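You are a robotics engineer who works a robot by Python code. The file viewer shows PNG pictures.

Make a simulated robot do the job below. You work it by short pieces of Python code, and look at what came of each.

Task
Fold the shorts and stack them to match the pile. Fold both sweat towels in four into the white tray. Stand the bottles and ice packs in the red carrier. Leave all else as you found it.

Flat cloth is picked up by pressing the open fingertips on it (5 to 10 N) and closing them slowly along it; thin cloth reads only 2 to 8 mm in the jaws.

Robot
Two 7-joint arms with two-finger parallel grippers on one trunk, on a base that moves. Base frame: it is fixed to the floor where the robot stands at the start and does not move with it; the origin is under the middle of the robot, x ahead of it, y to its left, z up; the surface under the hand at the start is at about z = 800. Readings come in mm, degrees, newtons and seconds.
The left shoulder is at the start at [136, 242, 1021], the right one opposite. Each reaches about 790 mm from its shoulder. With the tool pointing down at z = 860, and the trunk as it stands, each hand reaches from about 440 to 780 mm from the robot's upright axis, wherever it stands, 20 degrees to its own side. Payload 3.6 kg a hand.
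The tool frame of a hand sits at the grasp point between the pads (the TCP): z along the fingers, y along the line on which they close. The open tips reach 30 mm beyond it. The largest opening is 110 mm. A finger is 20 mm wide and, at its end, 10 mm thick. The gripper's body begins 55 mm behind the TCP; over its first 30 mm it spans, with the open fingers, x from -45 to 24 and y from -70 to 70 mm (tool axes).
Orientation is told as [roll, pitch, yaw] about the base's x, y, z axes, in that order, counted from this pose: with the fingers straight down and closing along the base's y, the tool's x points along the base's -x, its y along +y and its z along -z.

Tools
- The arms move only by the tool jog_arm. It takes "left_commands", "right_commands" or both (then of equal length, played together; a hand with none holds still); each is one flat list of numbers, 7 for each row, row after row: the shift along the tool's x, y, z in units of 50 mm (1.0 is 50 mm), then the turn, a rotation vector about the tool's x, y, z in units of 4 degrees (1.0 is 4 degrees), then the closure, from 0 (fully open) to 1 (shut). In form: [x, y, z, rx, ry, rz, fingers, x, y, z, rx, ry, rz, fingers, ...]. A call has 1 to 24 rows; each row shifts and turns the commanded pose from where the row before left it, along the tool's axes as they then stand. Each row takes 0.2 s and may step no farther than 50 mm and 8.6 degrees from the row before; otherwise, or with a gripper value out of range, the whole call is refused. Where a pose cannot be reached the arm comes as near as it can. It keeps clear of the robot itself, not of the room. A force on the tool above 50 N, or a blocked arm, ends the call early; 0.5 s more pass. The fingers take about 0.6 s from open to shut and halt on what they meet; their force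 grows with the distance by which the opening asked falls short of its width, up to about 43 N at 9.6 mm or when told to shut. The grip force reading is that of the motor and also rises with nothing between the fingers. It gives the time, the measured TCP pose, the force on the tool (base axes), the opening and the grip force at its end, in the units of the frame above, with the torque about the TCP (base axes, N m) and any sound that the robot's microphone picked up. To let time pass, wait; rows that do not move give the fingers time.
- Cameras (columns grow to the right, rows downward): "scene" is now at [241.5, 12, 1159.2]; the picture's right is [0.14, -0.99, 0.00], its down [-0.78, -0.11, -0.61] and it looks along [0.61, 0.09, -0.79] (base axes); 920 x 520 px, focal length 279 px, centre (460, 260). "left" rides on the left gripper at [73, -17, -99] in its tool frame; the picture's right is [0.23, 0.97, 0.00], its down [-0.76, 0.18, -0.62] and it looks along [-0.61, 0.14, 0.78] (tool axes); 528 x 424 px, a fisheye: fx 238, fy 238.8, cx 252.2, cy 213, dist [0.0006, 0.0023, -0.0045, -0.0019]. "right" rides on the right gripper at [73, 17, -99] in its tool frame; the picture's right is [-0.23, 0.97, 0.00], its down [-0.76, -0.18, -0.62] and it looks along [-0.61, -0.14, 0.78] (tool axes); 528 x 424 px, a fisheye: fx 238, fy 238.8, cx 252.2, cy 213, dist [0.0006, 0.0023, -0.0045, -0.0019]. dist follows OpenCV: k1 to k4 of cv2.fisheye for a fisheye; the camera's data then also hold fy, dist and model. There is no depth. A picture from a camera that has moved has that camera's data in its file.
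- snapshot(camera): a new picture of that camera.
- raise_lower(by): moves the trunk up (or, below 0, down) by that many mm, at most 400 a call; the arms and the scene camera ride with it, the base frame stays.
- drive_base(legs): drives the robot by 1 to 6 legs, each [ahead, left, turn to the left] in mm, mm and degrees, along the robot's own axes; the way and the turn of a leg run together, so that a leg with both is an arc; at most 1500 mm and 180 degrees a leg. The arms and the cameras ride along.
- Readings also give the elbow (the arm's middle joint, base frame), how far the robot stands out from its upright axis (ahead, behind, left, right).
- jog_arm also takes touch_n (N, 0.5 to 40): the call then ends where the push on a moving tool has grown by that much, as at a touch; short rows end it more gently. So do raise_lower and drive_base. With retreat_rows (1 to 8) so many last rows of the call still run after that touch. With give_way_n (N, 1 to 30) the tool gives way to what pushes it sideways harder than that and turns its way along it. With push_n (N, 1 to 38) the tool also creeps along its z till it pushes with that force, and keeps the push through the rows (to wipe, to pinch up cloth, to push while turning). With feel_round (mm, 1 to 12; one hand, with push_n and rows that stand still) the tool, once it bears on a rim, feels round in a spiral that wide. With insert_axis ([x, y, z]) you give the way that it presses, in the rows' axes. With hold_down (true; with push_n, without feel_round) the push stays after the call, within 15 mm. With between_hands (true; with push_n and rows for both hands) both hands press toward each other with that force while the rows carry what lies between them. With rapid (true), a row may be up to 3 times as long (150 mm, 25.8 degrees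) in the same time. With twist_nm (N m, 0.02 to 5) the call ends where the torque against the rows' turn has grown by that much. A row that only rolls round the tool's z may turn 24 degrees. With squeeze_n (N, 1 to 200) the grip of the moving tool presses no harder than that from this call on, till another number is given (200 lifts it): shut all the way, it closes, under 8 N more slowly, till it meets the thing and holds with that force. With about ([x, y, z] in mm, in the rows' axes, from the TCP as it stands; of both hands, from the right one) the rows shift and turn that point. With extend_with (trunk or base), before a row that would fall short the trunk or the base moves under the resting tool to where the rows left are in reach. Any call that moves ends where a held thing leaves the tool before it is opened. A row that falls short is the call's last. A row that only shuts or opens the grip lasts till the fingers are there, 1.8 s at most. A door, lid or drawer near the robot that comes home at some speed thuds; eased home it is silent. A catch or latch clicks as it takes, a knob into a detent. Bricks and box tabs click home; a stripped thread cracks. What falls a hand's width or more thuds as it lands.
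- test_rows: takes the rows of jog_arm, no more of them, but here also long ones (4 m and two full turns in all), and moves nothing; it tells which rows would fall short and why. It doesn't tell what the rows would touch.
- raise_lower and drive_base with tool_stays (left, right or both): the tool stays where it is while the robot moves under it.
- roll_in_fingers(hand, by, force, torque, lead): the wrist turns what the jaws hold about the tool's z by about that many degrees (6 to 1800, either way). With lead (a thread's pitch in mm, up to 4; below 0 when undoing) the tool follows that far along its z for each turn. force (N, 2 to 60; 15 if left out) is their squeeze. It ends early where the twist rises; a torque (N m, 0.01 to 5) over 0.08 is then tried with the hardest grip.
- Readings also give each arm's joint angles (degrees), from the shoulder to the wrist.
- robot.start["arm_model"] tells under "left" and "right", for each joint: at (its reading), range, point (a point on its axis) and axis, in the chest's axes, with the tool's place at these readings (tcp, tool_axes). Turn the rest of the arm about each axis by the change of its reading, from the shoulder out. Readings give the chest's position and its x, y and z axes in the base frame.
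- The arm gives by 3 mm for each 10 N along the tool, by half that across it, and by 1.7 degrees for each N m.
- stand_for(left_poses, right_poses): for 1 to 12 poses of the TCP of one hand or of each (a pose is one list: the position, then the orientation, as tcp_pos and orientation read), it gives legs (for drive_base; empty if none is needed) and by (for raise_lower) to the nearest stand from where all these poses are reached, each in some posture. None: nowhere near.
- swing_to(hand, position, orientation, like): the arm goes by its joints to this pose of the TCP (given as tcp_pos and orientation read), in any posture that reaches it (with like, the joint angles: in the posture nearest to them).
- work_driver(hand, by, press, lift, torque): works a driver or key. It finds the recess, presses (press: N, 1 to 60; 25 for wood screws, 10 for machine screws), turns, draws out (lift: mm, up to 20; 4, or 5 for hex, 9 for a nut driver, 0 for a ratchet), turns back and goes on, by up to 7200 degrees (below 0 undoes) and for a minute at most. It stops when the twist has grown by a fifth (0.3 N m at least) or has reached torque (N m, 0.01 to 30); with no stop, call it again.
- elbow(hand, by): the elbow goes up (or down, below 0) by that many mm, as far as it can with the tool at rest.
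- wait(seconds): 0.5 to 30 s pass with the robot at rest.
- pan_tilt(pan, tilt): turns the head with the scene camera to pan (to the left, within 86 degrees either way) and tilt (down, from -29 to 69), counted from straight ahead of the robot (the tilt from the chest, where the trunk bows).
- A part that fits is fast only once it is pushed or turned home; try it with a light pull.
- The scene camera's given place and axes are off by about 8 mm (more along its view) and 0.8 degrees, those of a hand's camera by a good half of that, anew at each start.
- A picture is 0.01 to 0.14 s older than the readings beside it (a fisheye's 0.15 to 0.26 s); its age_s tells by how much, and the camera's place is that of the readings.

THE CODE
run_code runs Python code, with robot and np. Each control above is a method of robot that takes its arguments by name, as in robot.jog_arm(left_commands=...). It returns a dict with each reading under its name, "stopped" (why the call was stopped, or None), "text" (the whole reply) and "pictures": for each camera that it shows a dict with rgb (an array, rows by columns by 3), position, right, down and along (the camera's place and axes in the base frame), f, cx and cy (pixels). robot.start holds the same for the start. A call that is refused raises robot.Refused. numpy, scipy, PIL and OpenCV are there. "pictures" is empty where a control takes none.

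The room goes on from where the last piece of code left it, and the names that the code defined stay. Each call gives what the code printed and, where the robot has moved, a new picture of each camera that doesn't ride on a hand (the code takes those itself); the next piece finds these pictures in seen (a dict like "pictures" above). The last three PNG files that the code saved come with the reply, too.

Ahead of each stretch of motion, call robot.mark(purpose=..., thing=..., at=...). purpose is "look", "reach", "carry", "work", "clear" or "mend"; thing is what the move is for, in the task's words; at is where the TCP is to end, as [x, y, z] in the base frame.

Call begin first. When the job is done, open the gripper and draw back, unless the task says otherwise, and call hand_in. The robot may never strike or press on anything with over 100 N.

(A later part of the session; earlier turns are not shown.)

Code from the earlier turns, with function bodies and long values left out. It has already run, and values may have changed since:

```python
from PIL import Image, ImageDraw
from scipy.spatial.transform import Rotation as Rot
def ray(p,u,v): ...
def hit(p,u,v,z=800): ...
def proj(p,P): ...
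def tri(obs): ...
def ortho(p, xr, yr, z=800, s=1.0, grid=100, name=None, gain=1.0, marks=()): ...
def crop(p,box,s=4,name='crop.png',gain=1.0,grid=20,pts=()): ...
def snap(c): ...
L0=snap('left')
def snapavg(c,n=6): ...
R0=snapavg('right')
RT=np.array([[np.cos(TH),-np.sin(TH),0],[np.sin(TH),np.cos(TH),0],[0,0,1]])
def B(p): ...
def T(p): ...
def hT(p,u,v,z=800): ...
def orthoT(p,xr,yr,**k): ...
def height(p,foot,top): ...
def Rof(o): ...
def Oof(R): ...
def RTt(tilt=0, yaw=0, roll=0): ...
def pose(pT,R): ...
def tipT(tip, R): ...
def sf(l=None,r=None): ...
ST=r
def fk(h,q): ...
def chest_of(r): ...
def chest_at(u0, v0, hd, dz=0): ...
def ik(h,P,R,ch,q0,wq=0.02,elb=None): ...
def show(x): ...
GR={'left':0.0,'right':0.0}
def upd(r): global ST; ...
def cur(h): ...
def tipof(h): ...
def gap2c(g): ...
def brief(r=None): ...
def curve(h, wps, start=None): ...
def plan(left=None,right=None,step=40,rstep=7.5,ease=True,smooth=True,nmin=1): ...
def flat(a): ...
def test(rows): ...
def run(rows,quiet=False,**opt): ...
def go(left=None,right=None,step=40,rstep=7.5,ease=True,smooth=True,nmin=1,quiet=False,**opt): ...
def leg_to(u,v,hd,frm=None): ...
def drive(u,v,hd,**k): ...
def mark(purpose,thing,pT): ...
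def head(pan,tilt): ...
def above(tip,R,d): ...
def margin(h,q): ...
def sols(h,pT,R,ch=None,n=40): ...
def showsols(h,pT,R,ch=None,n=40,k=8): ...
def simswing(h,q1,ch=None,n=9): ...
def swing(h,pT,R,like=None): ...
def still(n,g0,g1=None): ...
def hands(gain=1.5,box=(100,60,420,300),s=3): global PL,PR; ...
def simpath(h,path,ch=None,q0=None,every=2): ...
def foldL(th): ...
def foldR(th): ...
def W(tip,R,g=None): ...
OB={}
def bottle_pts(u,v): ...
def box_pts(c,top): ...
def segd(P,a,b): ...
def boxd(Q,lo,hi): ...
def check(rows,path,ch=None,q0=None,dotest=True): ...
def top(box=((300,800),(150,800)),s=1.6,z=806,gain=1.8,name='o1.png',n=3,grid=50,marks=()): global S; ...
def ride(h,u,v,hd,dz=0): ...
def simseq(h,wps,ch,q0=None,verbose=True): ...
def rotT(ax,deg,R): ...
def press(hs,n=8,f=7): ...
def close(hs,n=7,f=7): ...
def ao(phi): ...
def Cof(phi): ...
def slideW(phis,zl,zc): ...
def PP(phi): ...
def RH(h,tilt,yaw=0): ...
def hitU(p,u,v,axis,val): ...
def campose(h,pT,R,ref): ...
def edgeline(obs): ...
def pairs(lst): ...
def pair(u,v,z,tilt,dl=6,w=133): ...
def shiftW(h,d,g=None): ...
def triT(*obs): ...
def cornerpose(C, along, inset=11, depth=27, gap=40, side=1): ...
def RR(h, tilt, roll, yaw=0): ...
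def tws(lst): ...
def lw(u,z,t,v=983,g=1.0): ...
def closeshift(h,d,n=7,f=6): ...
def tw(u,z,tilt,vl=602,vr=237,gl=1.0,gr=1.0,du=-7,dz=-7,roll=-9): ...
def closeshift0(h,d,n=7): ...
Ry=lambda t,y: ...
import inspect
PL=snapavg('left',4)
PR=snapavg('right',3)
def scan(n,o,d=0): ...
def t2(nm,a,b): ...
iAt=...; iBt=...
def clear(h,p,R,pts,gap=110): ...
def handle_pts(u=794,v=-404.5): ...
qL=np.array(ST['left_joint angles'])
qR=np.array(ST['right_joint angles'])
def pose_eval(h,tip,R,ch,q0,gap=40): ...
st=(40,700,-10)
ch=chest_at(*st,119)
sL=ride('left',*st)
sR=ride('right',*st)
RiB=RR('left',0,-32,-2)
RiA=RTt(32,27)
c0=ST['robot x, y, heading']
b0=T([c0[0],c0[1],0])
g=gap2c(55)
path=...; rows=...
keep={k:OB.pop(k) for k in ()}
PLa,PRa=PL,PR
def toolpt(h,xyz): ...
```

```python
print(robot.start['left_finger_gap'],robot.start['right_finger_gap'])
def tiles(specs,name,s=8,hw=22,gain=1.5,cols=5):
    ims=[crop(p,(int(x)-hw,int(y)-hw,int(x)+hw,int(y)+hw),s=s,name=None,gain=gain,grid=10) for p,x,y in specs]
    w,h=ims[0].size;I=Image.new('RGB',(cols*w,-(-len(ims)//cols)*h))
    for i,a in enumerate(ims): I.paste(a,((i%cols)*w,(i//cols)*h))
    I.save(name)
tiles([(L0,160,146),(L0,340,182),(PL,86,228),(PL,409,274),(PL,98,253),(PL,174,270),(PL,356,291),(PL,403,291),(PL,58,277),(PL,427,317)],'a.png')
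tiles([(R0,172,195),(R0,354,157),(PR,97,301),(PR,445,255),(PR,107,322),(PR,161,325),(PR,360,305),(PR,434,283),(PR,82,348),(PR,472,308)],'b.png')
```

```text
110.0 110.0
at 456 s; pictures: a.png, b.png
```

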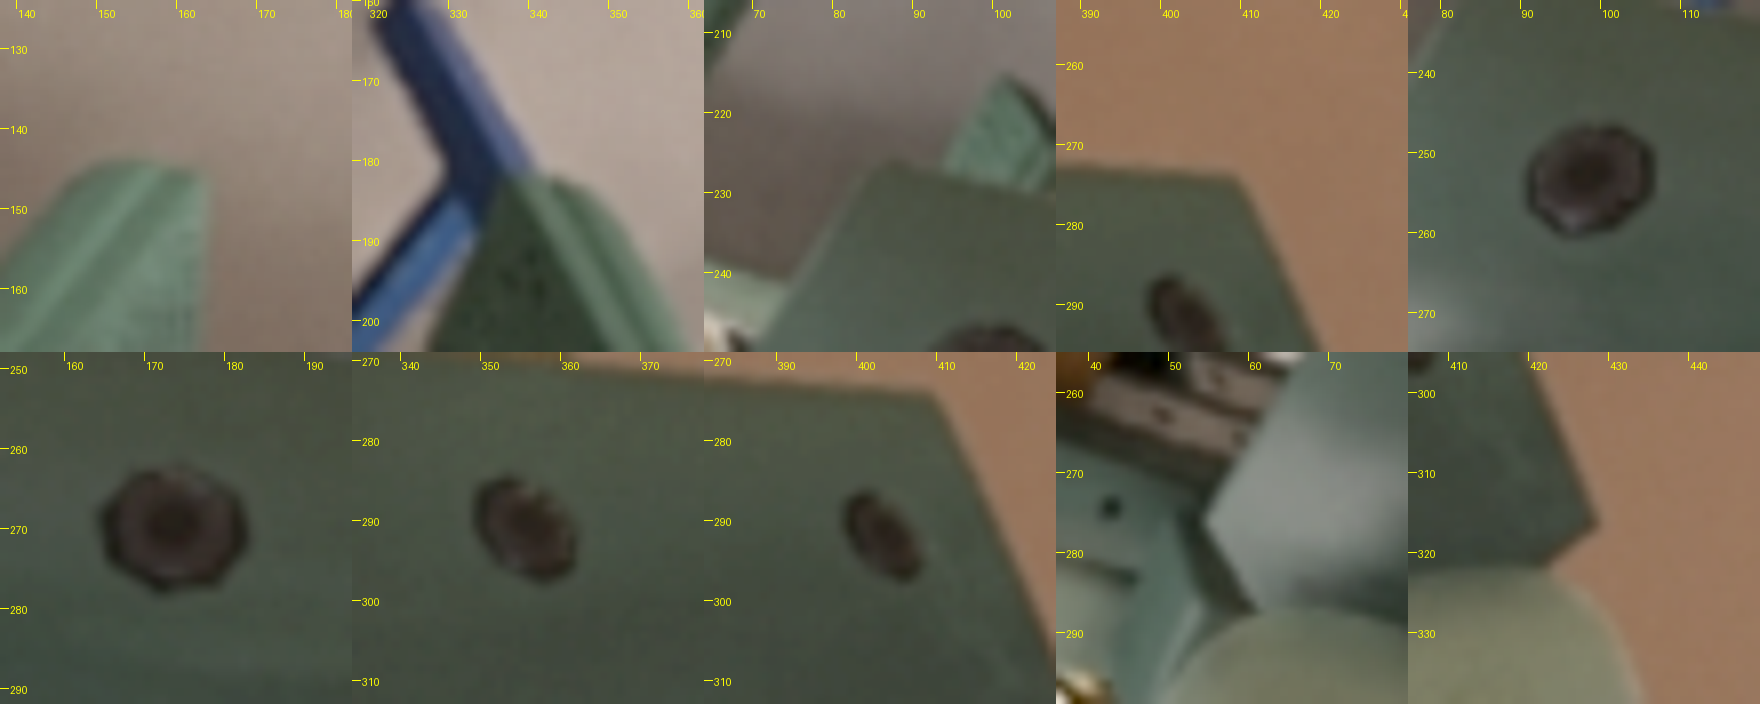

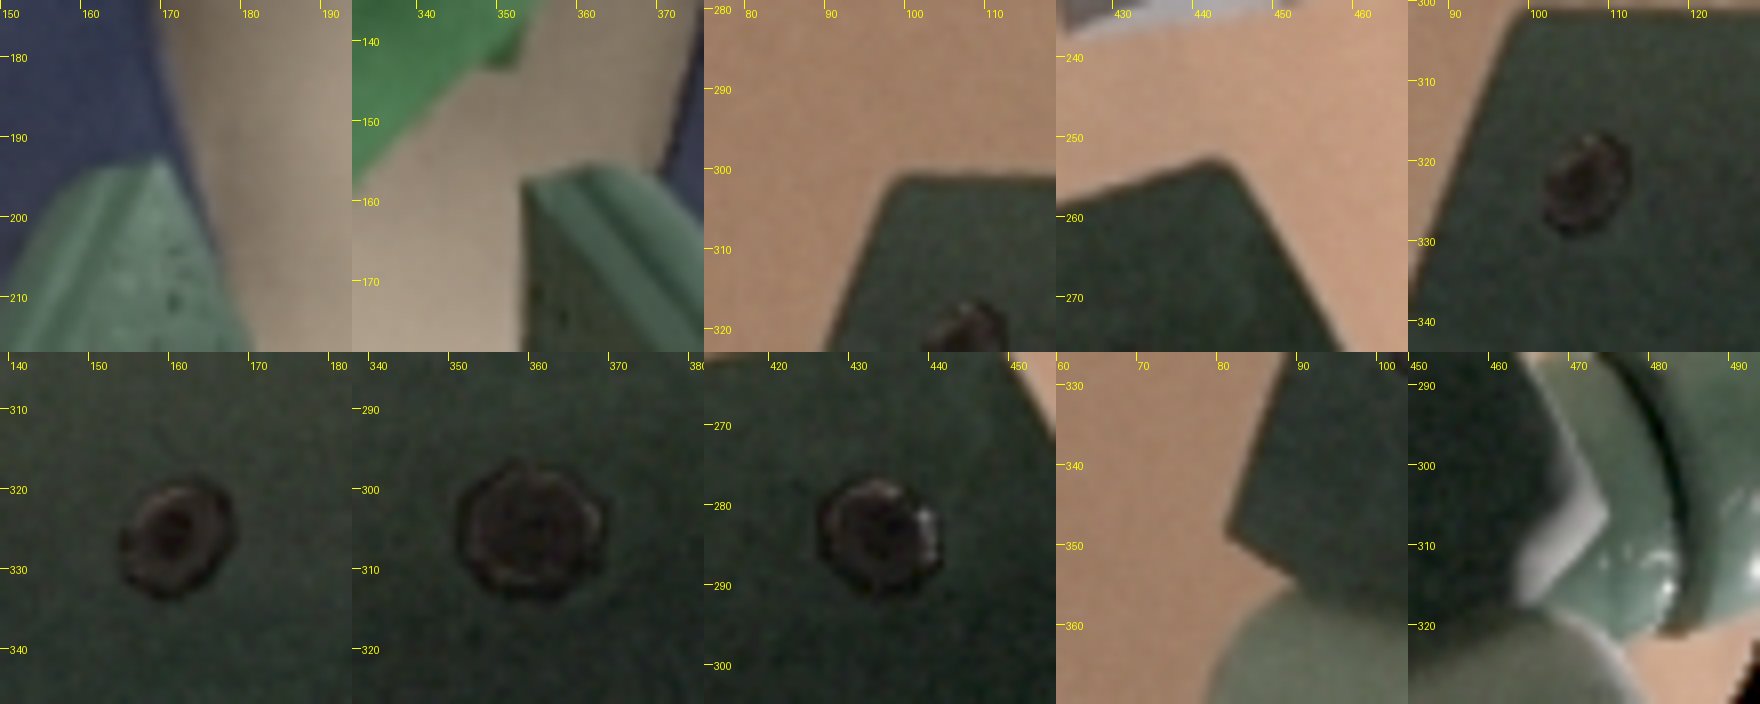

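```python
from scipy.optimize import least_squares
def cam_tool(h,P):
    p,R=cur(h);return R.T@(np.array(P['position'])-B(p)),R.T@np.array([P['right'],P['down'],P['along']]).T
CT={h:cam_tool(h,P) for h,P in (('left',PL),('right',PR))}
print(CT)
FE={'left':dict(tips=[(110,10,-1,163.8,145.5),(110,10,1,336.3,182),(54.2,10,-1,208.6,152.7),(54.2,10,1,298.8,171.7),(54.2,-10,1,290,196)],a=[(85.3,225.7),(409.7,274)],b=[(54.5,276.2),(429,316.2)],s1=[(98.7,253.4),(403.5,291.9)],s2=[(173.7,270),(355.7,291.3)]),
 'right':dict(tips=[(110,10,-1,170.2,192.7),(110,10,1,353,157.4),(55.2,10,-1,210.7,184),(55.2,10,1,308.5,164),(55.2,-10,-1,220.7,208.5)],a=[(98.7,300.8),(444,252.3)],b=[(81,348.5),(475,306.2)],s1=[(107.2,323),(434,284.3)],s2=[(161.2,326.2),(360.5,305.4)])}
def camT(h,x):
    c,M=CT[h];M2=Rot.from_rotvec(np.radians(x[3:6])).as_matrix()@M;q=dict(PL if h=='left' else PR)
    q.update(position=c+x[:3],right=M2[:,0],down=M2[:,1],along=M2[:,2]);return q
def res(x):
    r=[];xa,ya,za,xb,yb,zb,xs,y1,y2,zs,dl,hw=x[12:]
    for i,h in enumerate(('left','right')):
        q=camT(h,x[6*i:6*i+6]);F=FE[h]
        for g,xx,s,u,v in F['tips']: r+=list((proj(q,[xx*hw/10,s*(g+dl)/2,30])-[u,v])/0.6)
        for k,(X,Y,Z) in dict(a=(xa,ya,za),b=(xb,yb,zb),s1=(xs,y1,zs),s2=(xs,y2,zs)).items():
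            for s,px in zip((-1,1),F[k]): r+=list((proj(q,[X,s*Y,Z])-px)/0.6)
        r+=list(x[6*i:6*i+3]/3)+list(x[6*i+3:6*i+6]/0.3)
    r+=[dl/2,(hw-10)/0.5]
    return r
x0=np.r_[np.zeros(12),20,60,-50,20,60,-70,20,50,25,-60,0,10]
o=least_squares(res,x0);print(o.x.round(2),np.abs(o.fun).max(),o.cost)
cov=np.linalg.inv(o.jac.T@o.jac);print(np.sqrt(np.diag(cov)).round(2))
CAL={'left':o.x[:6].copy(),'right':o.x[6:12].copy()}
def fixcam(h,P):
    M=np.array([P['right'],P['down'],P['along']]).T;c,Mt=CT[h];R=M@Mt.T;x=CAL[h]
    M2=R@Rot.from_rotvec(np.radians(x[3:])).as_matrix()@Mt;q=dict(P)
    q.update(position=np.array(P['position'])+R@x[:3],right=M2[:,0],down=M2[:,1],along=M2[:,2]);return q
def hsnap(h,n=3): return fixcam(h,snapavg(h,n))
```

```text
{'left': (array([ 73.4, -17.9, -98.8]), array([[ 0.2, -0.8, -0.6],
       [ 1. ,  0.2,  0.1],
       [-0. , -0.6,  0.8]])), 'right': (array([ 72.4,  17.1, -98.8]), array([[-0.2, -0.8, -0.6],
       [ 1. , -0.2, -0.1],
       [ 0. , -0.6,  0.8]]))}
[ -0.9   0.4  -1.7  -0.5  -0.1  -0.1   3.   -5.5   7.8   0.1   0.2  -0.2  23.2  55.8 -57.2  23.3  55.9 -76.2  23.8  46.5  25.5 -66.    3.3   9.6] 2.611845861465136 14.513228985491113
[0.8 0.5 1.  0.1 0.2 0.1 0.7 0.3 0.9 0.1 0.2 0.1 0.8 0.8 0.9 0.9 0.9 0.9 0.8 0.7 0.4 0.9 0.6 0.2]
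at 456 s; pictures: none, as the robot has not moved
```

```python
PL=fixcam('left',PLa);PR=fixcam('right',PRa)
def boxpts(x,z0):
    u,v,a,H,w,t=x;d=np.array([np.cos(np.radians(a)),np.sin(np.radians(a)),0]);n=np.array([-d[1],d[0],0]);c=np.array([u,v,z0]);Z=np.array([0,0,1.])
    return {(i,j,k):c+i*w/2*d+j*t/2*n+k*H*Z for i in (-1,1) for j in (-1,1) for k in (0,1)}
def fitbox(P,obs,x0,z0):
    f=lambda x:np.concatenate([proj(P,B(boxpts(x,z0)[k]))-px for k,px in obs.items()])
    o=least_squares(f,x0);print(z0,o.x.round(1),np.abs(o.fun).max().round(1));return o.x
# d points away from the camera; j=-1 is picture left
obsL={(-1,-1,0):(262.1,24.4),(-1,1,0):(282,28.8),(-1,-1,1):(247.8,96.6),(-1,1,1):(277,103.5),(1,-1,1):(232.8,156.3),(1,1,1):(254.3,160.6)}
obsR={(-1,-1,0):(216.5,21.8),(-1,1,0):(238,16.8),(-1,-1,1):(218.3,97.6),(-1,1,1):(248.7,89.7),(1,-1,1):(244.7,160.2),(1,1,1):(267.5,155)}
for z0 in (797,800,803): xB=fitbox(PL,obsL,[577,760,-92,105,65,18],z0)
for z0 in (797,800,803): xA=fitbox(PR,obsR,[390,630,27,105,65,18],z0)
```

```text
797 [573.8 746.7 -91.5 108.8  71.8  18.8] 0.2
800 [573.6 748.6 -91.5 107.3  70.8  18.5] 0.2
803 [573.5 750.5 -91.5 105.9  69.8  18.3] 0.2
797 [387.8 627.7  26.7 107.3  69.2  18. ] 1.8
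800 [386.1 627.1  26.7 105.8  68.2  17.8] 1.8
803 [384.4 626.5  26.7 104.3  67.2  17.5] 1.8
at 456 s; pictures: none, as the robot has not moved
```

```python
RiB=RR('left',0,-32,-1.5);RiA=RTt(32,26.7);g=gap2c(38)
rows,path=plan(left=[W((573.5,744,915),RiB,gap2c(48)),W((573.3,741,875),RiB,g)],right=[W((396,632.3,912),RiA,gap2c(48)),W((397.4,632.5,870),RiA,g)],step=20)
keep={k:OB.pop(k) for k in ('iA','iB')}
if check(rows,path):
    mark('reach','ice packs',W((573.3,741,875),RiB)[0]);run(rows)
    PLb=PL;PRb=PR
    PL=hsnap('left');PR=hsnap('right')
    bl=boxpts([573.5,751,-91.5,105.7,69.6,18.2],803.5);br=boxpts([388.5,628,26.7,108,69.6,18.1],796)
    a=crop(PL,(160,20,360,300),s=4,name=None,gain=1.3,pts=[B(p) for p in bl.values()]);b=crop(PR,(160,20,360,300),s=4,name=None,gain=1.3,pts=[B(p) for p in br.values()])
    I=Image.new('RGB',(a.width*2,a.height));I.paste(a,(0,0));I.paste(b,(a.width,0));I.save('hands.png')
```

```text
left n 5 clear (56, 'b4/body', 4) ik err 0.0 margin 53 q [ 49.  36. -54.  84. 101. -81. -26.] elb [ 362. 1052. 1074.]
  right n 5 clear (51, 'b4/fing', 1) ik err 0.0 margin 12 q [ 56.  28. -94. 123.  48. -90.  89.] elb [ 251.  294. 1070.]
  every row is in reach
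t=457.4 stop=None base=[ 43.4 700.4] hd=-10.0 chest z=1255.7
 left: tcp[573.2 756.9 900.3] tip[572.5 740.9 874.9] o[ -0.4 -32.1 -91.7] F[ 0.1 -0.4  0.1] gap 37.2 gf 0.0 q[ 50  36 -54  84 101 -82 -26] el[ 362. 1051. 1075.]
 right: tcp[382.8 625.  895.3] tip[396.9 632.1 869.8] o[ -0.1 -31.9  27. ] F[-0.2  0.1  0.5] gap 37.2 gf 0.1 q[ 55  28 -93 123  48 -90  88] el[ 248.  294. 1067.]
 left joints allow a turn about the tool's z of: [140.0, -200.0] | right joints allow a turn about the tool's z of: [140.0, -310.0]
at 457 s; pictures: scene, hands.png
```

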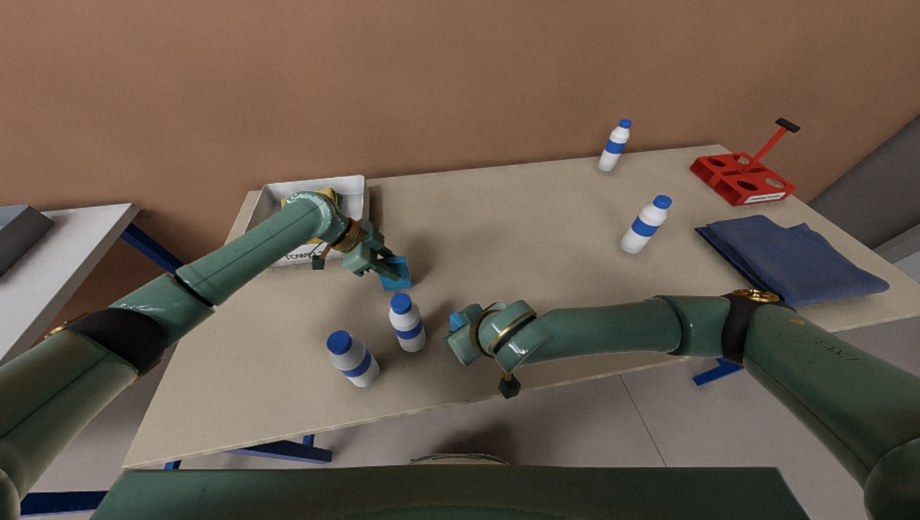

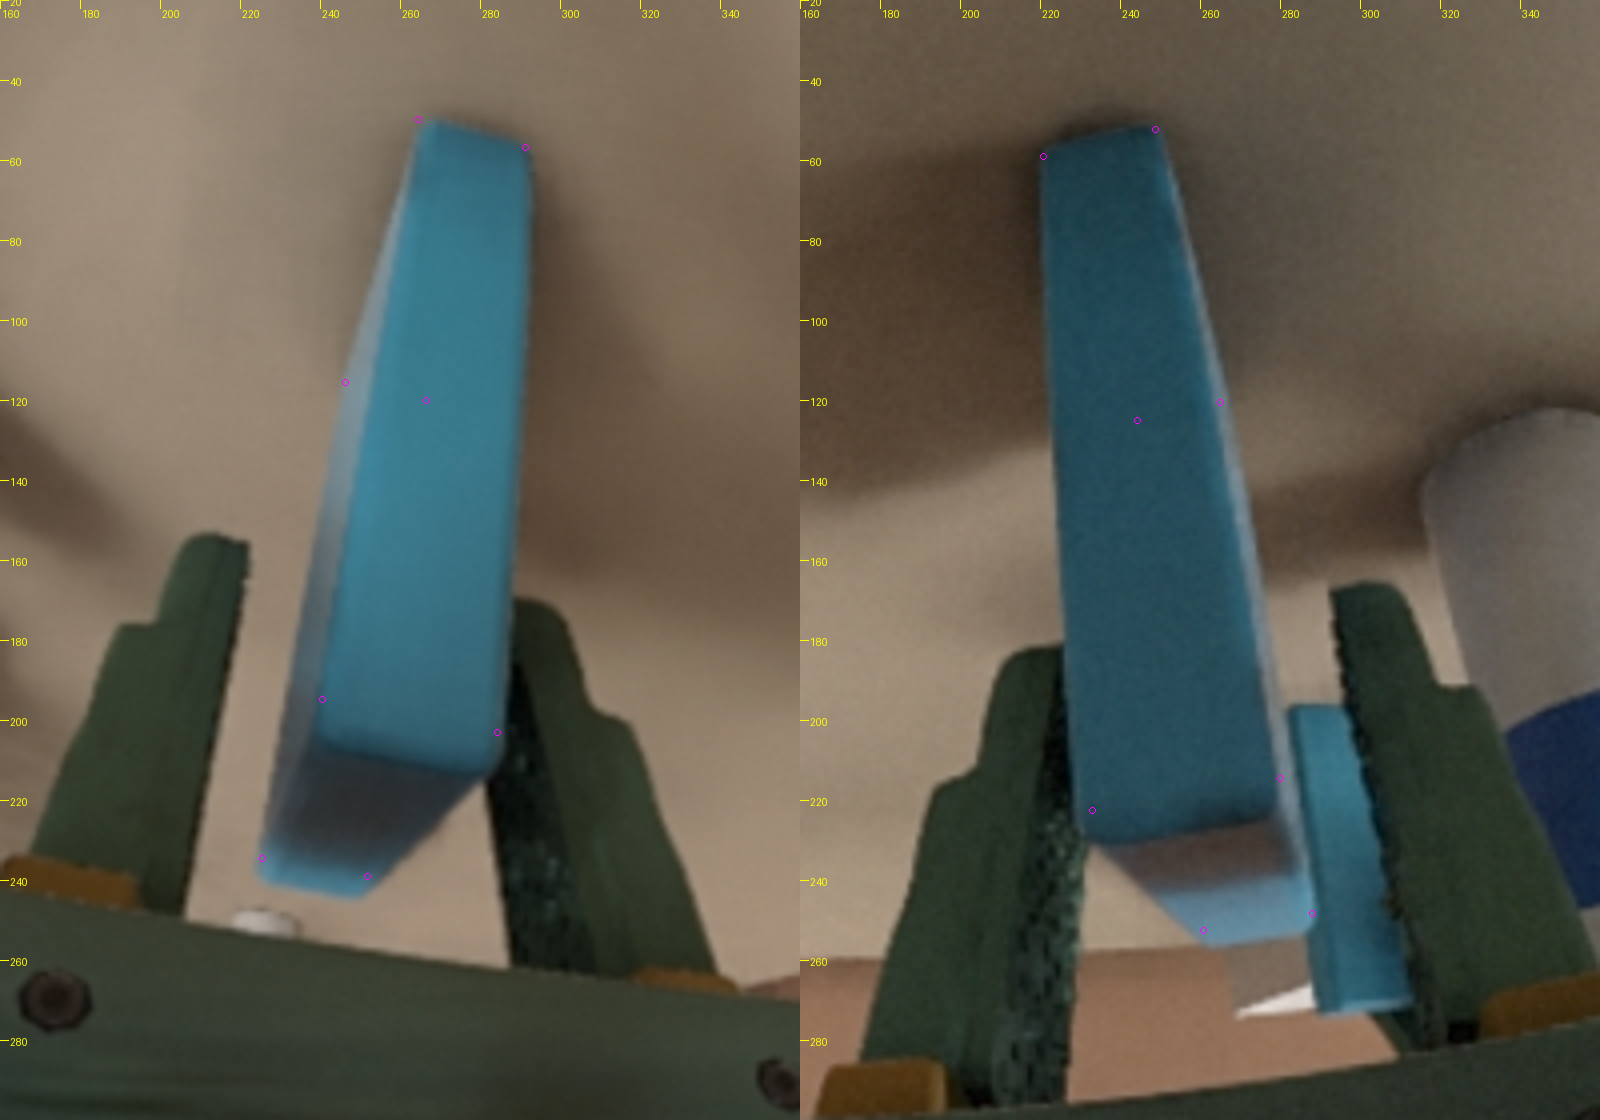

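```python
obsL2={(-1,-1,0):(265.3,49.3),(-1,1,0):(292,56.3),(-1,-1,1):(239,205),(-1,1,1):(285,213),(1,-1,1):(223.8,240.3),(1,1,1):(251.3,245)}
obsR2={(-1,-1,0):(220,57.3),(-1,1,0):(250,50.3),(-1,-1,1):(231,231.5),(-1,1,1):(279.5,224),(1,-1,1):(260.5,256.7),(1,1,1):(289.3,252.3)}
def fitbox2(views,x0):
    f=lambda x:np.concatenate([proj(P,B(boxpts(x[:6],x[6])[k]))-px for P,obs in views for k,px in obs.items()])
    o=least_squares(f,x0);print(o.x.round(1),np.abs(o.fun).max().round(1));return o.x
xB=fitbox2([(PLb,obsL),(PL,obsL2)],[577,760,-92,105,65,18,800]);xA=fitbox2([(PRb,obsR),(PR,obsR2)],[390,630,27,105,65,18,800])
for h,x in (('left',xB),('right',xA)):
    p,R=cur(h);print(h,'top centre in tool',(R.T@B(np.array([x[0],x[1],x[6]+x[3]])-p)).round(1))
```

```text
[572.7 758.7 -91.8 102.9  65.2  17.4 812.6] 1.5
[383.5 625.8  27.1 108.2  65.8  17.8 800.1] 2.5
left top centre in tool [ -6.5  -0.6 -13.8]
right top centre in tool [ -7.8   0.4 -10.5]
at 457 s; pictures: none, as the robot has not moved
```

```python
r=upd(robot.jog_arm(left_commands=[0,0,0,0,0,0,1.0],right_commands=[0,0,0,0,0,0,1.0],squeeze_n=22));GR['left']=GR['right']=1.0;brief(r)
def preride(p,R,st,dz=0):
    x,y,a=ST['robot x, y, heading'];b0=T([x,y,0]);Q=Rot.from_euler('z',(a+14)-st[2],degrees=True).as_matrix()
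    return Q@(np.array(p)-[st[0],st[1],dz])+b0,Q@R
SC=(175,-175,-8)
RL=RR('left',0,-32);RRt=RR('right',0,32)
cL=preride(W((790,-335,975),RL)[0],RL,SC,-119);cR=preride(W((705,-470,975),RRt)[0],RRt,SC,-119)
print(cL[0],cR[0])
pl,Rl=cur('left');pr,Rr=cur('right')
wl=[(pl+[0,0,60],Rl,1.0),(pl+[15,-30,150],Rl,1.0),(*cL,1.0)]
wr=[(pr+[0,0,60],Rr,1.0),(pr+[25,-50,150],RTt(32,42),1.0),(*cR,1.0)]
rows,path=plan(left=wl,right=wr,step=35,rstep=7)
print(check(rows,path))
```

```text
t=458.6 stop=None base=[ 43.4 700.4] hd=-10.0 chest z=1255.7
 left: tcp[573.9 756.8 901.1] tip[573.2 741.  875.6] o[ -0.4 -31.8 -91.7] F[-0.5 -0.6  1.7] gap 19.2 gf 21.8 q[ 50  35 -54  84 101 -82 -26] el[ 363. 1051. 1075.]
 right: tcp[383.2 625.1 895.6] tip[397.3 632.3 870.1] o[  0.  -31.9  27. ] F[-1.  -0.1  1. ] gap 19.2 gf 21.4 q[ 55  28 -93 123  48 -90  88] el[ 248.  294. 1067.]
 left joints allow a turn about the tool's z of: [140.0, -200.0] | right joints allow a turn about the tool's z of: [140.0, -310.0]
[ 653.   534.9 1119.4] [ 562.3  371.2 1119.4]
  left n 14 clear (61, 'b4/body', 0) ik err 0.1 margin 15 q [ 90.  -8. -58.  28. 112. -95. -21.] elb [ 426.  807. 1243.]
  right n 14 clear (64, 'b4/fing', 1) ik err 0.0 margin 10 q [  84.   37.  -61.   64.  142. -118.  -31.] elb [ 279.  239. 1214.]
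  every row is in reach
True
at 459 s; pictures: scene
```

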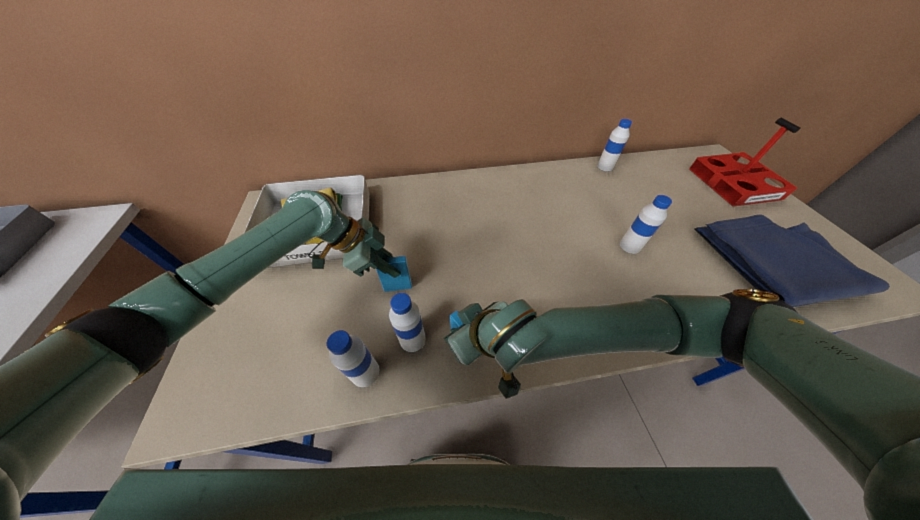

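```python
cL=preride(W((775,-325,975),RL)[0],RL,SC,-119)
wl=[(pl+[0,0,60],Rl,1.0),(pl+[15,-30,150],Rl,1.0),(*cL,1.0)]
rows,path=plan(left=wl,right=wr,step=35,rstep=7)
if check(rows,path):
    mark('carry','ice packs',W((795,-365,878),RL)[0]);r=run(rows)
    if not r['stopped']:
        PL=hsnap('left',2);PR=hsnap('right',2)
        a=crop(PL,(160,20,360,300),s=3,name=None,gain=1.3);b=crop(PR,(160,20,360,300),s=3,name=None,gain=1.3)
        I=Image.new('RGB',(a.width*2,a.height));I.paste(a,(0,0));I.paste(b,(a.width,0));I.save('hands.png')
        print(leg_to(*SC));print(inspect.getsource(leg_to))
```

```text
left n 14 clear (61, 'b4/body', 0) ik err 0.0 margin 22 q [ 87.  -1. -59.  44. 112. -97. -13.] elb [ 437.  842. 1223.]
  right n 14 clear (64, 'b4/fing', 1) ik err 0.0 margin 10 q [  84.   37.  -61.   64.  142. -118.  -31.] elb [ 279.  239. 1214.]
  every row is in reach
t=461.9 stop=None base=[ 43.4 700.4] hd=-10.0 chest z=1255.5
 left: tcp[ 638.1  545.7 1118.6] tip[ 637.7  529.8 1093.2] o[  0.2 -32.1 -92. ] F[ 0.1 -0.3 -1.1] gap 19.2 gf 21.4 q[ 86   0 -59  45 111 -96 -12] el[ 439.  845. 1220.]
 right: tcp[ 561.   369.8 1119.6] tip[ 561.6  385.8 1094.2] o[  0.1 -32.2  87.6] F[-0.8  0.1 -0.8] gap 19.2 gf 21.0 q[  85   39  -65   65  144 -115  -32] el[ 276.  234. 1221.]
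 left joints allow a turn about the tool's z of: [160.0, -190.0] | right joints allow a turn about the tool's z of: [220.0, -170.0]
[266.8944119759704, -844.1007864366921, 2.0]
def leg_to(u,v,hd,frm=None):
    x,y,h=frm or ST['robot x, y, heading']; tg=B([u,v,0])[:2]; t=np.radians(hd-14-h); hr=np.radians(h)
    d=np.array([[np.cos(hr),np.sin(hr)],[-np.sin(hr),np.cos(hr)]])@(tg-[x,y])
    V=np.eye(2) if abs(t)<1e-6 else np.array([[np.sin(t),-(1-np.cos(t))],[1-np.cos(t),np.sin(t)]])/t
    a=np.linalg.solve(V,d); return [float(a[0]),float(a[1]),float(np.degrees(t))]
at 462 s; pictures: scene, hands.png
```

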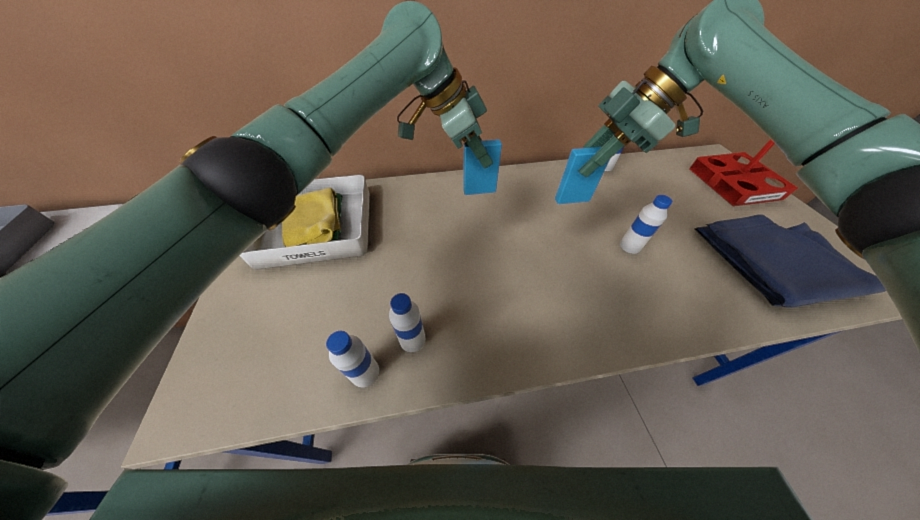

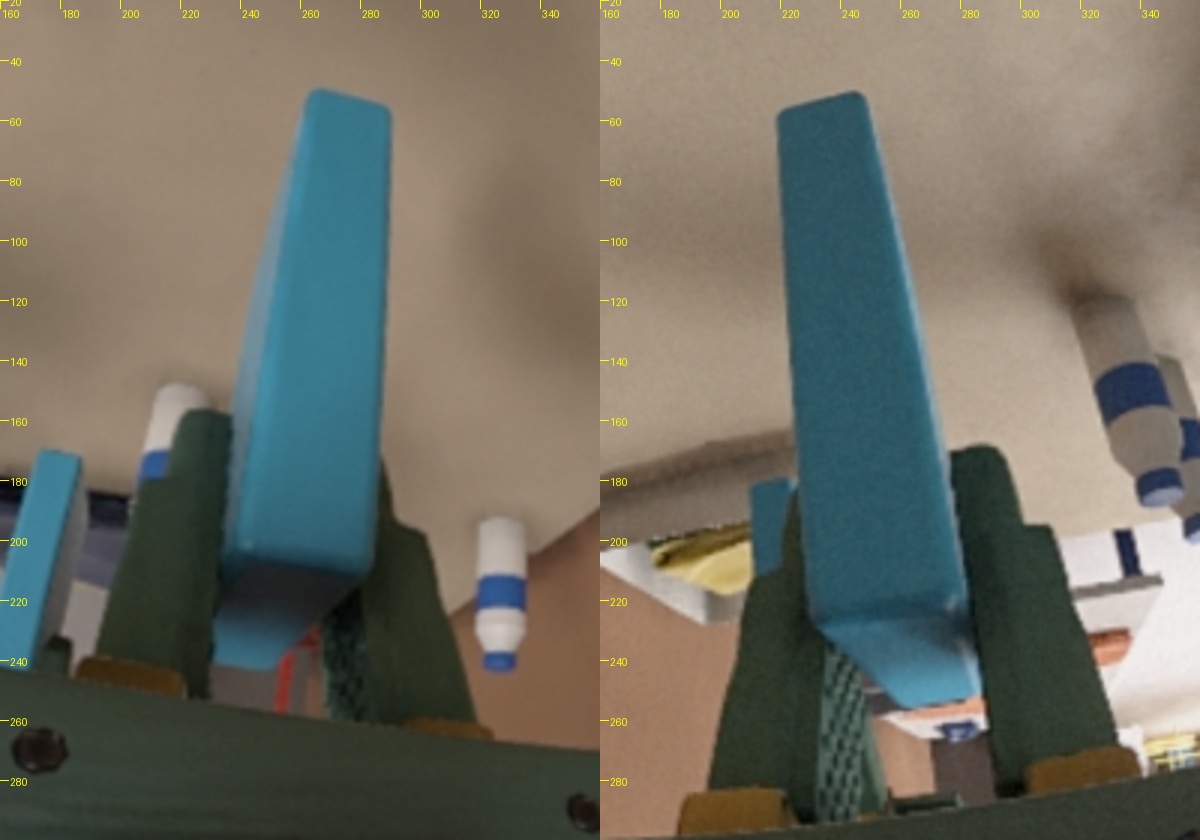

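```python
S=snapavg('scene',2)
print([hT(S,*p,z).round() for p,z in [((693,378),30),((697,386),0),((720,368),30)]])
r=drive(172,-168,-8)
if not r['stopped']:
    r=upd(robot.raise_lower(by=-115));brief(r)
    PL=hsnap('left');PR=hsnap('right');S=snapavg('scene',3)
    a=crop(PL,(120,0,420,300),s=3.2,name=None,gain=1.3);b=crop(PR,(100,0,400,300),s=3.2,name=None,gain=1.3)
    I=Image.new('RGB',(a.width*2,a.height));I.paste(a,(0,0));I.paste(b,(a.width,0));I.save('hands.png')
```

```text
[array([ 344., -462.,   30.]), array([ 313., -481.,    0.]), array([ 362., -620.,   30.])]
t=466.8 stop=None base=[ 176.3 -166.4] hd=-6.8 chest z=1255.7
 left: tcp[ 779.5 -282.8 1118.4] tip[ 779.9 -298.8 1093. ] o[  0.2 -32.1 -88.7] F[-0.1 -0.5 -1.1] gap 19.2 gf 21.5 q[ 86   0 -59  46 111 -97 -12] el[ 563.    5. 1220.]
 right: tcp[ 712.8 -462.9 1118.4] tip[ 712.5 -446.9 1093. ] o[  0.2 -32.2  90.7] F[-0.5 -0.3 -0.9] gap 19.2 gf 21.4 q[  85   39  -65   65  144 -115  -32] el[ 435. -615. 1221.]
t=468.8 stop=None base=[ 176.2 -166.4] hd=-6.8 chest z=1140.7
 left: tcp[ 778.3 -282.5 1004.7] tip[ 778.8 -298.5  979.3] o[  0.4 -32.2 -88.8] F[-0.4 -0.5 -1.6] gap 19.2 gf 21.3 q[  84    3  -51   63  106 -105    1] el[ 594.   21. 1065.]
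 right: tcp[ 711.3 -462.8 1005. ] tip[ 711.1 -446.9  979.6] o[ -0.1 -32.   90.8] F[-0.5 -0.1 -1.3] gap 19.2 gf 21.6 q[  85   44  -58   79  142 -116  -24] el[ 445. -641. 1085.]
at 469 s; pictures: scene, hands.png
```

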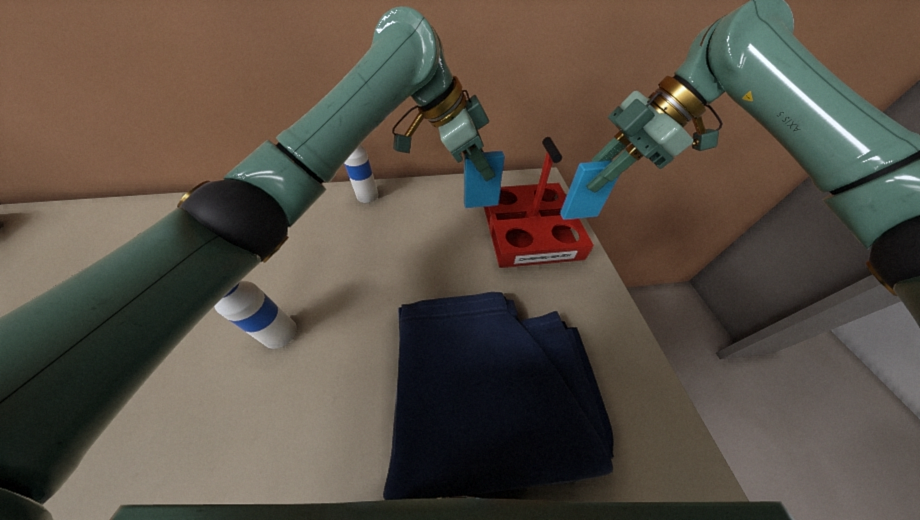

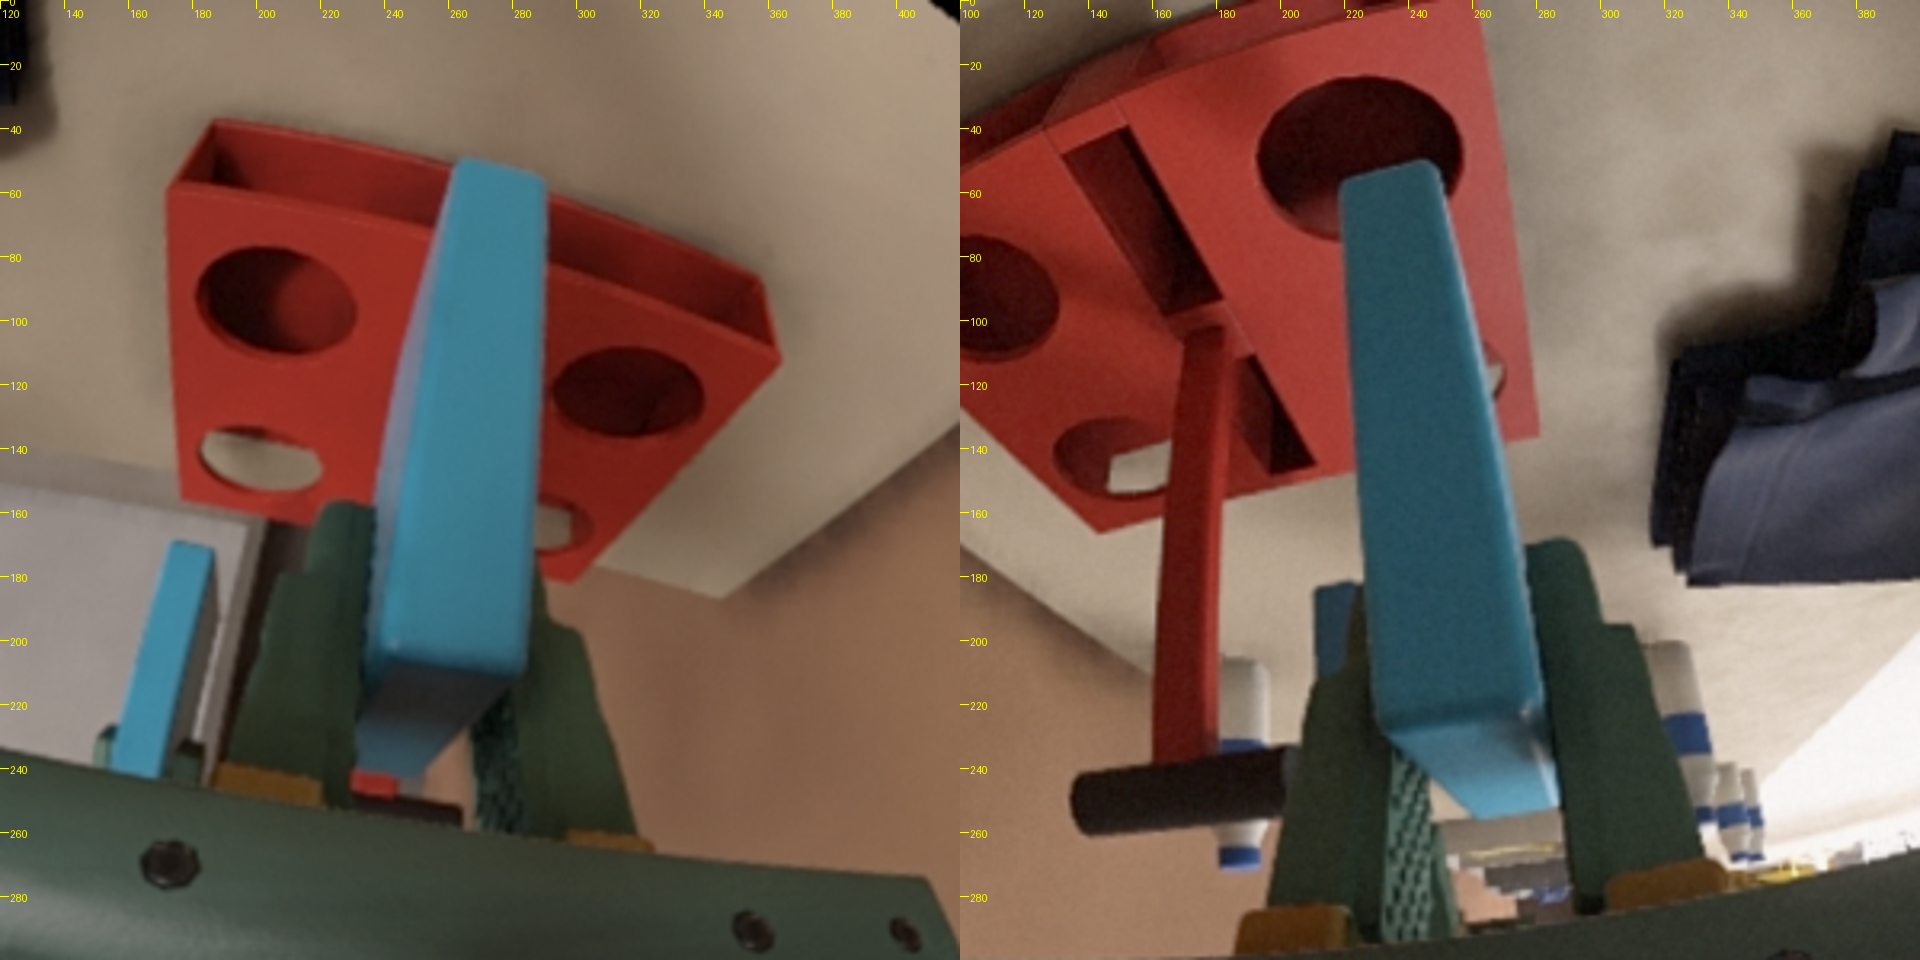

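```python
from scipy.ndimage import map_coordinates, gaussian_filter
# geometry: half length(u), half width(v), hole u, hole v, hole r, slot half thickness, slot inner v, slot outer v
GEO=np.array([105,94.5,65,50,28,10.5,15,84.])
def car_curves(G):
    Lu,Lv,hu,hv,hr,st,si,so=G;C=[]
    a=np.linspace(0,2*np.pi,40,endpoint=False)
    for i in (-1,1):
        for j in (-1,1):
            C+=[((i*hu+hr*np.cos(t),j*hv+hr*np.sin(t)),(np.cos(t),np.sin(t)),'h%d%d'%(i,j)) for t in a]
    for j in (-1,1):
        for i in (-1,1):
            C+=[((i*st,j*(si+(so-si)*s)),(i,0),'s%d'%j) for s in np.linspace(.08,.92,10)]
        for vv,sg in ((si,-1),(so,1)):
            C+=[((st*s,j*vv),(0,j*sg),'s%d'%j) for s in np.linspace(-.6,.6,5)]
    for i in (-1,1):
        C+=[((i*Lu,Lv*s),(i,0),'ou%d'%i) for s in np.linspace(-.95,.95,20)]
        C+=[((Lu*s,i*Lv),(0,i),'ov%d'%i) for s in np.linspace(-.95,.95,20)]
    return np.array([c[0] for c in C]),np.array([c[1] for c in C],float),[c[2] for c in C]
def carT(x,P2,dz=0):
    P2=np.atleast_2d(P2);P3=np.c_[P2[:,:2],np.zeros(len(P2))+dz]
    rx,ry=(x[4],x[5]) if len(x)>4 else (0,0)
    return P3@Rot.from_euler('xyz',[rx,ry,x[3]],degrees=True).as_matrix().T+x[:3]
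Bv=lambda P: np.asarray(P)@RT.T
print(Bv([[100,200,300]]),B([100,200,300]))
def fitpts(P,obs,x0,G):
    f=lambda x:np.concatenate([proj(P,Bv(carT(x,k))[0])-px for k,px in obs])
    o=least_squares(f,x0);print(o.x.round(1),np.abs(o.fun).max().round(1));return o.x
Lu,Lv,hu,hv,hr,stt,si,so=GEO
xL=fitpts(PL,[((-Lu,Lv),(172.2,58.4)),((Lu,Lv),(364.4,111.9)),((-Lu,-Lv),(176.6,155.6)),((Lu,-Lv),(298.4,182.2))],[794,-404,852,0],GEO)
xR=fitpts(PR,[((-Lu,Lv),(280.9,136.3)),((Lu,Lv),(143.4,166.6)),((stt,-so),(132.2,47.5)),((-stt,-so),(152.2,39.4)),((-stt,-si),(182.8,93.4)),((-stt,si),(192.2,110.9)),((-stt,so),(211.3,145)),((stt,so),(197.2,148.4))],[794,-404,852,0],GEO)
def edges(P,x,G,k=4,skip=()):
    Q,N,nm=car_curves(G);a=proj(P,Bv(carT(x,Q)));Tn=np.c_[-N[:,1],N[:,0]]
    t=proj(P,Bv(carT(x,Q+Tn)))-a;b=proj(P,Bv(carT(x,Q+N)))-a
    n=np.c_[-t[:,1],t[:,0]];n/=np.linalg.norm(n,axis=1)[:,None]+1e-9;n*=np.sign((n*b).sum(1))[:,None]
    im=gaussian_filter(P['rgb'].astype(float),(0.6,0.6,0));H,Wd=im.shape[:2];s=np.arange(-k-2,k+2.01,0.25);out=[]
    for i in range(len(Q)):
        if nm[i] in skip or not(6<a[i,0]<Wd-6 and 3<a[i,1]<H-6): continue
        pts=a[i]+s[:,None]*n[i];c=np.stack([map_coordinates(im[...,ch],[pts[:,1]-.5,pts[:,0]-.5],order=1,mode='nearest') for ch in range(3)],1)
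        if (c[:,2]>c[:,0]*1.02+2).any() or (c[:,1]>c[:,0]*1.02+2).any(): continue
        top=c[-4] if nm[i][0] in 'hs' else c[3]
        if not top[0]>1.7*top[1]: continue
        g=np.linalg.norm(c[4:]-c[:-4],axis=1)[6:-6];j=g.argmax()
        if g[j]<7 or j in (0,len(g)-1): continue
        w=np.clip(g-0.6*g[j],0,None)*(np.abs(np.arange(len(g))-j)<6);off=(w*s[8:-8]).sum()/w.sum()
        out.append((i,*(a[i]+off*n[i]),*n[i]))
    return np.array(out)
def carres(P,x,G,E):
    Q,N,nm=car_curves(G);a=proj(P,Bv(carT(x,Q[E[:,0].astype(int)])));return ((a-E[:,1:3])*E[:,3:5]).sum(1)
def carfit(P,x,G=None,ks=(6,4,2.5),skip=(),tilt=0.4,zprior=None):
    G=GEO if G is None else G;x=np.r_[x,0,0] if len(x)==4 else np.array(x)
    for k in ks:
        E=edges(P,x,G,k,skip)
        o=least_squares(lambda y:np.r_[carres(P,y,G,E),y[4:]/tilt*0.6,[] if zprior is None else [(y[2]-zprior[0])/zprior[1]]],x,loss='soft_l1',f_scale=0.5);x=o.x
    print('car',x.round(1).tolist(),'n',len(E),'med',np.median(np.abs(o.fun)).round(2));return x,E
def carshow(P,x,E,box,s=4,G=None,extra=(),gain=1.3):
    G=GEO if G is None else G;Q,N,nm=car_curves(G);I=crop(P,box,s=s,name=None,gain=gain);D=ImageDraw.Draw(I)
    for u,v in proj(P,Bv(carT(x,Q))): c,r=(u-box[0])*s,(v-box[1])*s;D.ellipse([c-1,r-1,c+1,r+1],fill=(255,255,255))
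    for e in (E if E is not None else []): c,r=(e[1]-box[0])*s,(e[2]-box[1])*s;D.ellipse([c-1,r-1,c+1,r+1],fill=(0,255,0))
    for p in extra: u,v=proj(P,B(p));c,r=(u-box[0])*s,(v-box[1])*s;D.ellipse([c-2,r-2,c+2,r+2],outline=(255,255,0))
    return I
def side(ims,name='hands.png'):
    I=Image.new('RGB',(sum(a.width for a in ims),max(a.height for a in ims)));x=0
    for a in ims: I.paste(a,(x,0));x+=a.width
    I.save(name)
xL,EL=carfit(PL,xL);xR,ER=carfit(PR,xR)
for it in range(3):
    o=least_squares(lambda y:np.r_[carres(PL,y[:6],y[12:],EL),carres(PR,y[6:12],y[12:],ER),y[4:6]*1.5,y[10:12]*1.5,(y[12]-105)*5],np.r_[xL,xR,GEO],loss='soft_l1',f_scale=0.5)
    xL,xR,GEO=o.x[:6],o.x[6:12],o.x[12:];EL=edges(PL,xL,GEO,2.5);ER=edges(PR,xR,GEO,2.5)
print(xL.round(1),xR.round(1),GEO.round(1),np.median(np.abs(o.fun)))
side([carshow(PL,xL,EL,(150,20,390,210)),carshow(PR,xR,ER,(50,0,300,190))])
PL1,PR1,EL1,ER1=PL,PR,EL,ER
```

```text
[[145.4 169.9 300. ]] [145.4 169.9 300. ]
[ 792.2 -410.7  856.7   -0.9] 0.8
[ 789.3 -412.8  845.    -0.5] 1.2
car [792.0, -408.8, 857.8, -0.6, 0.2, -0.8] n 196 med 0.85
car [789.5, -412.4, 844.9, -0.5, 0.1, 0.7] n 221 med 0.38
[ 792.2 -408.9  857.7   -0.6    0.1   -0.6] [ 789.7 -412.2  844.5   -0.6   -0.2    0.8] [105.   95.9  65.3  49.4  28.   11.   13.9  85.3] 0.4647407454538692
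at 469 s; pictures: hands.png
```

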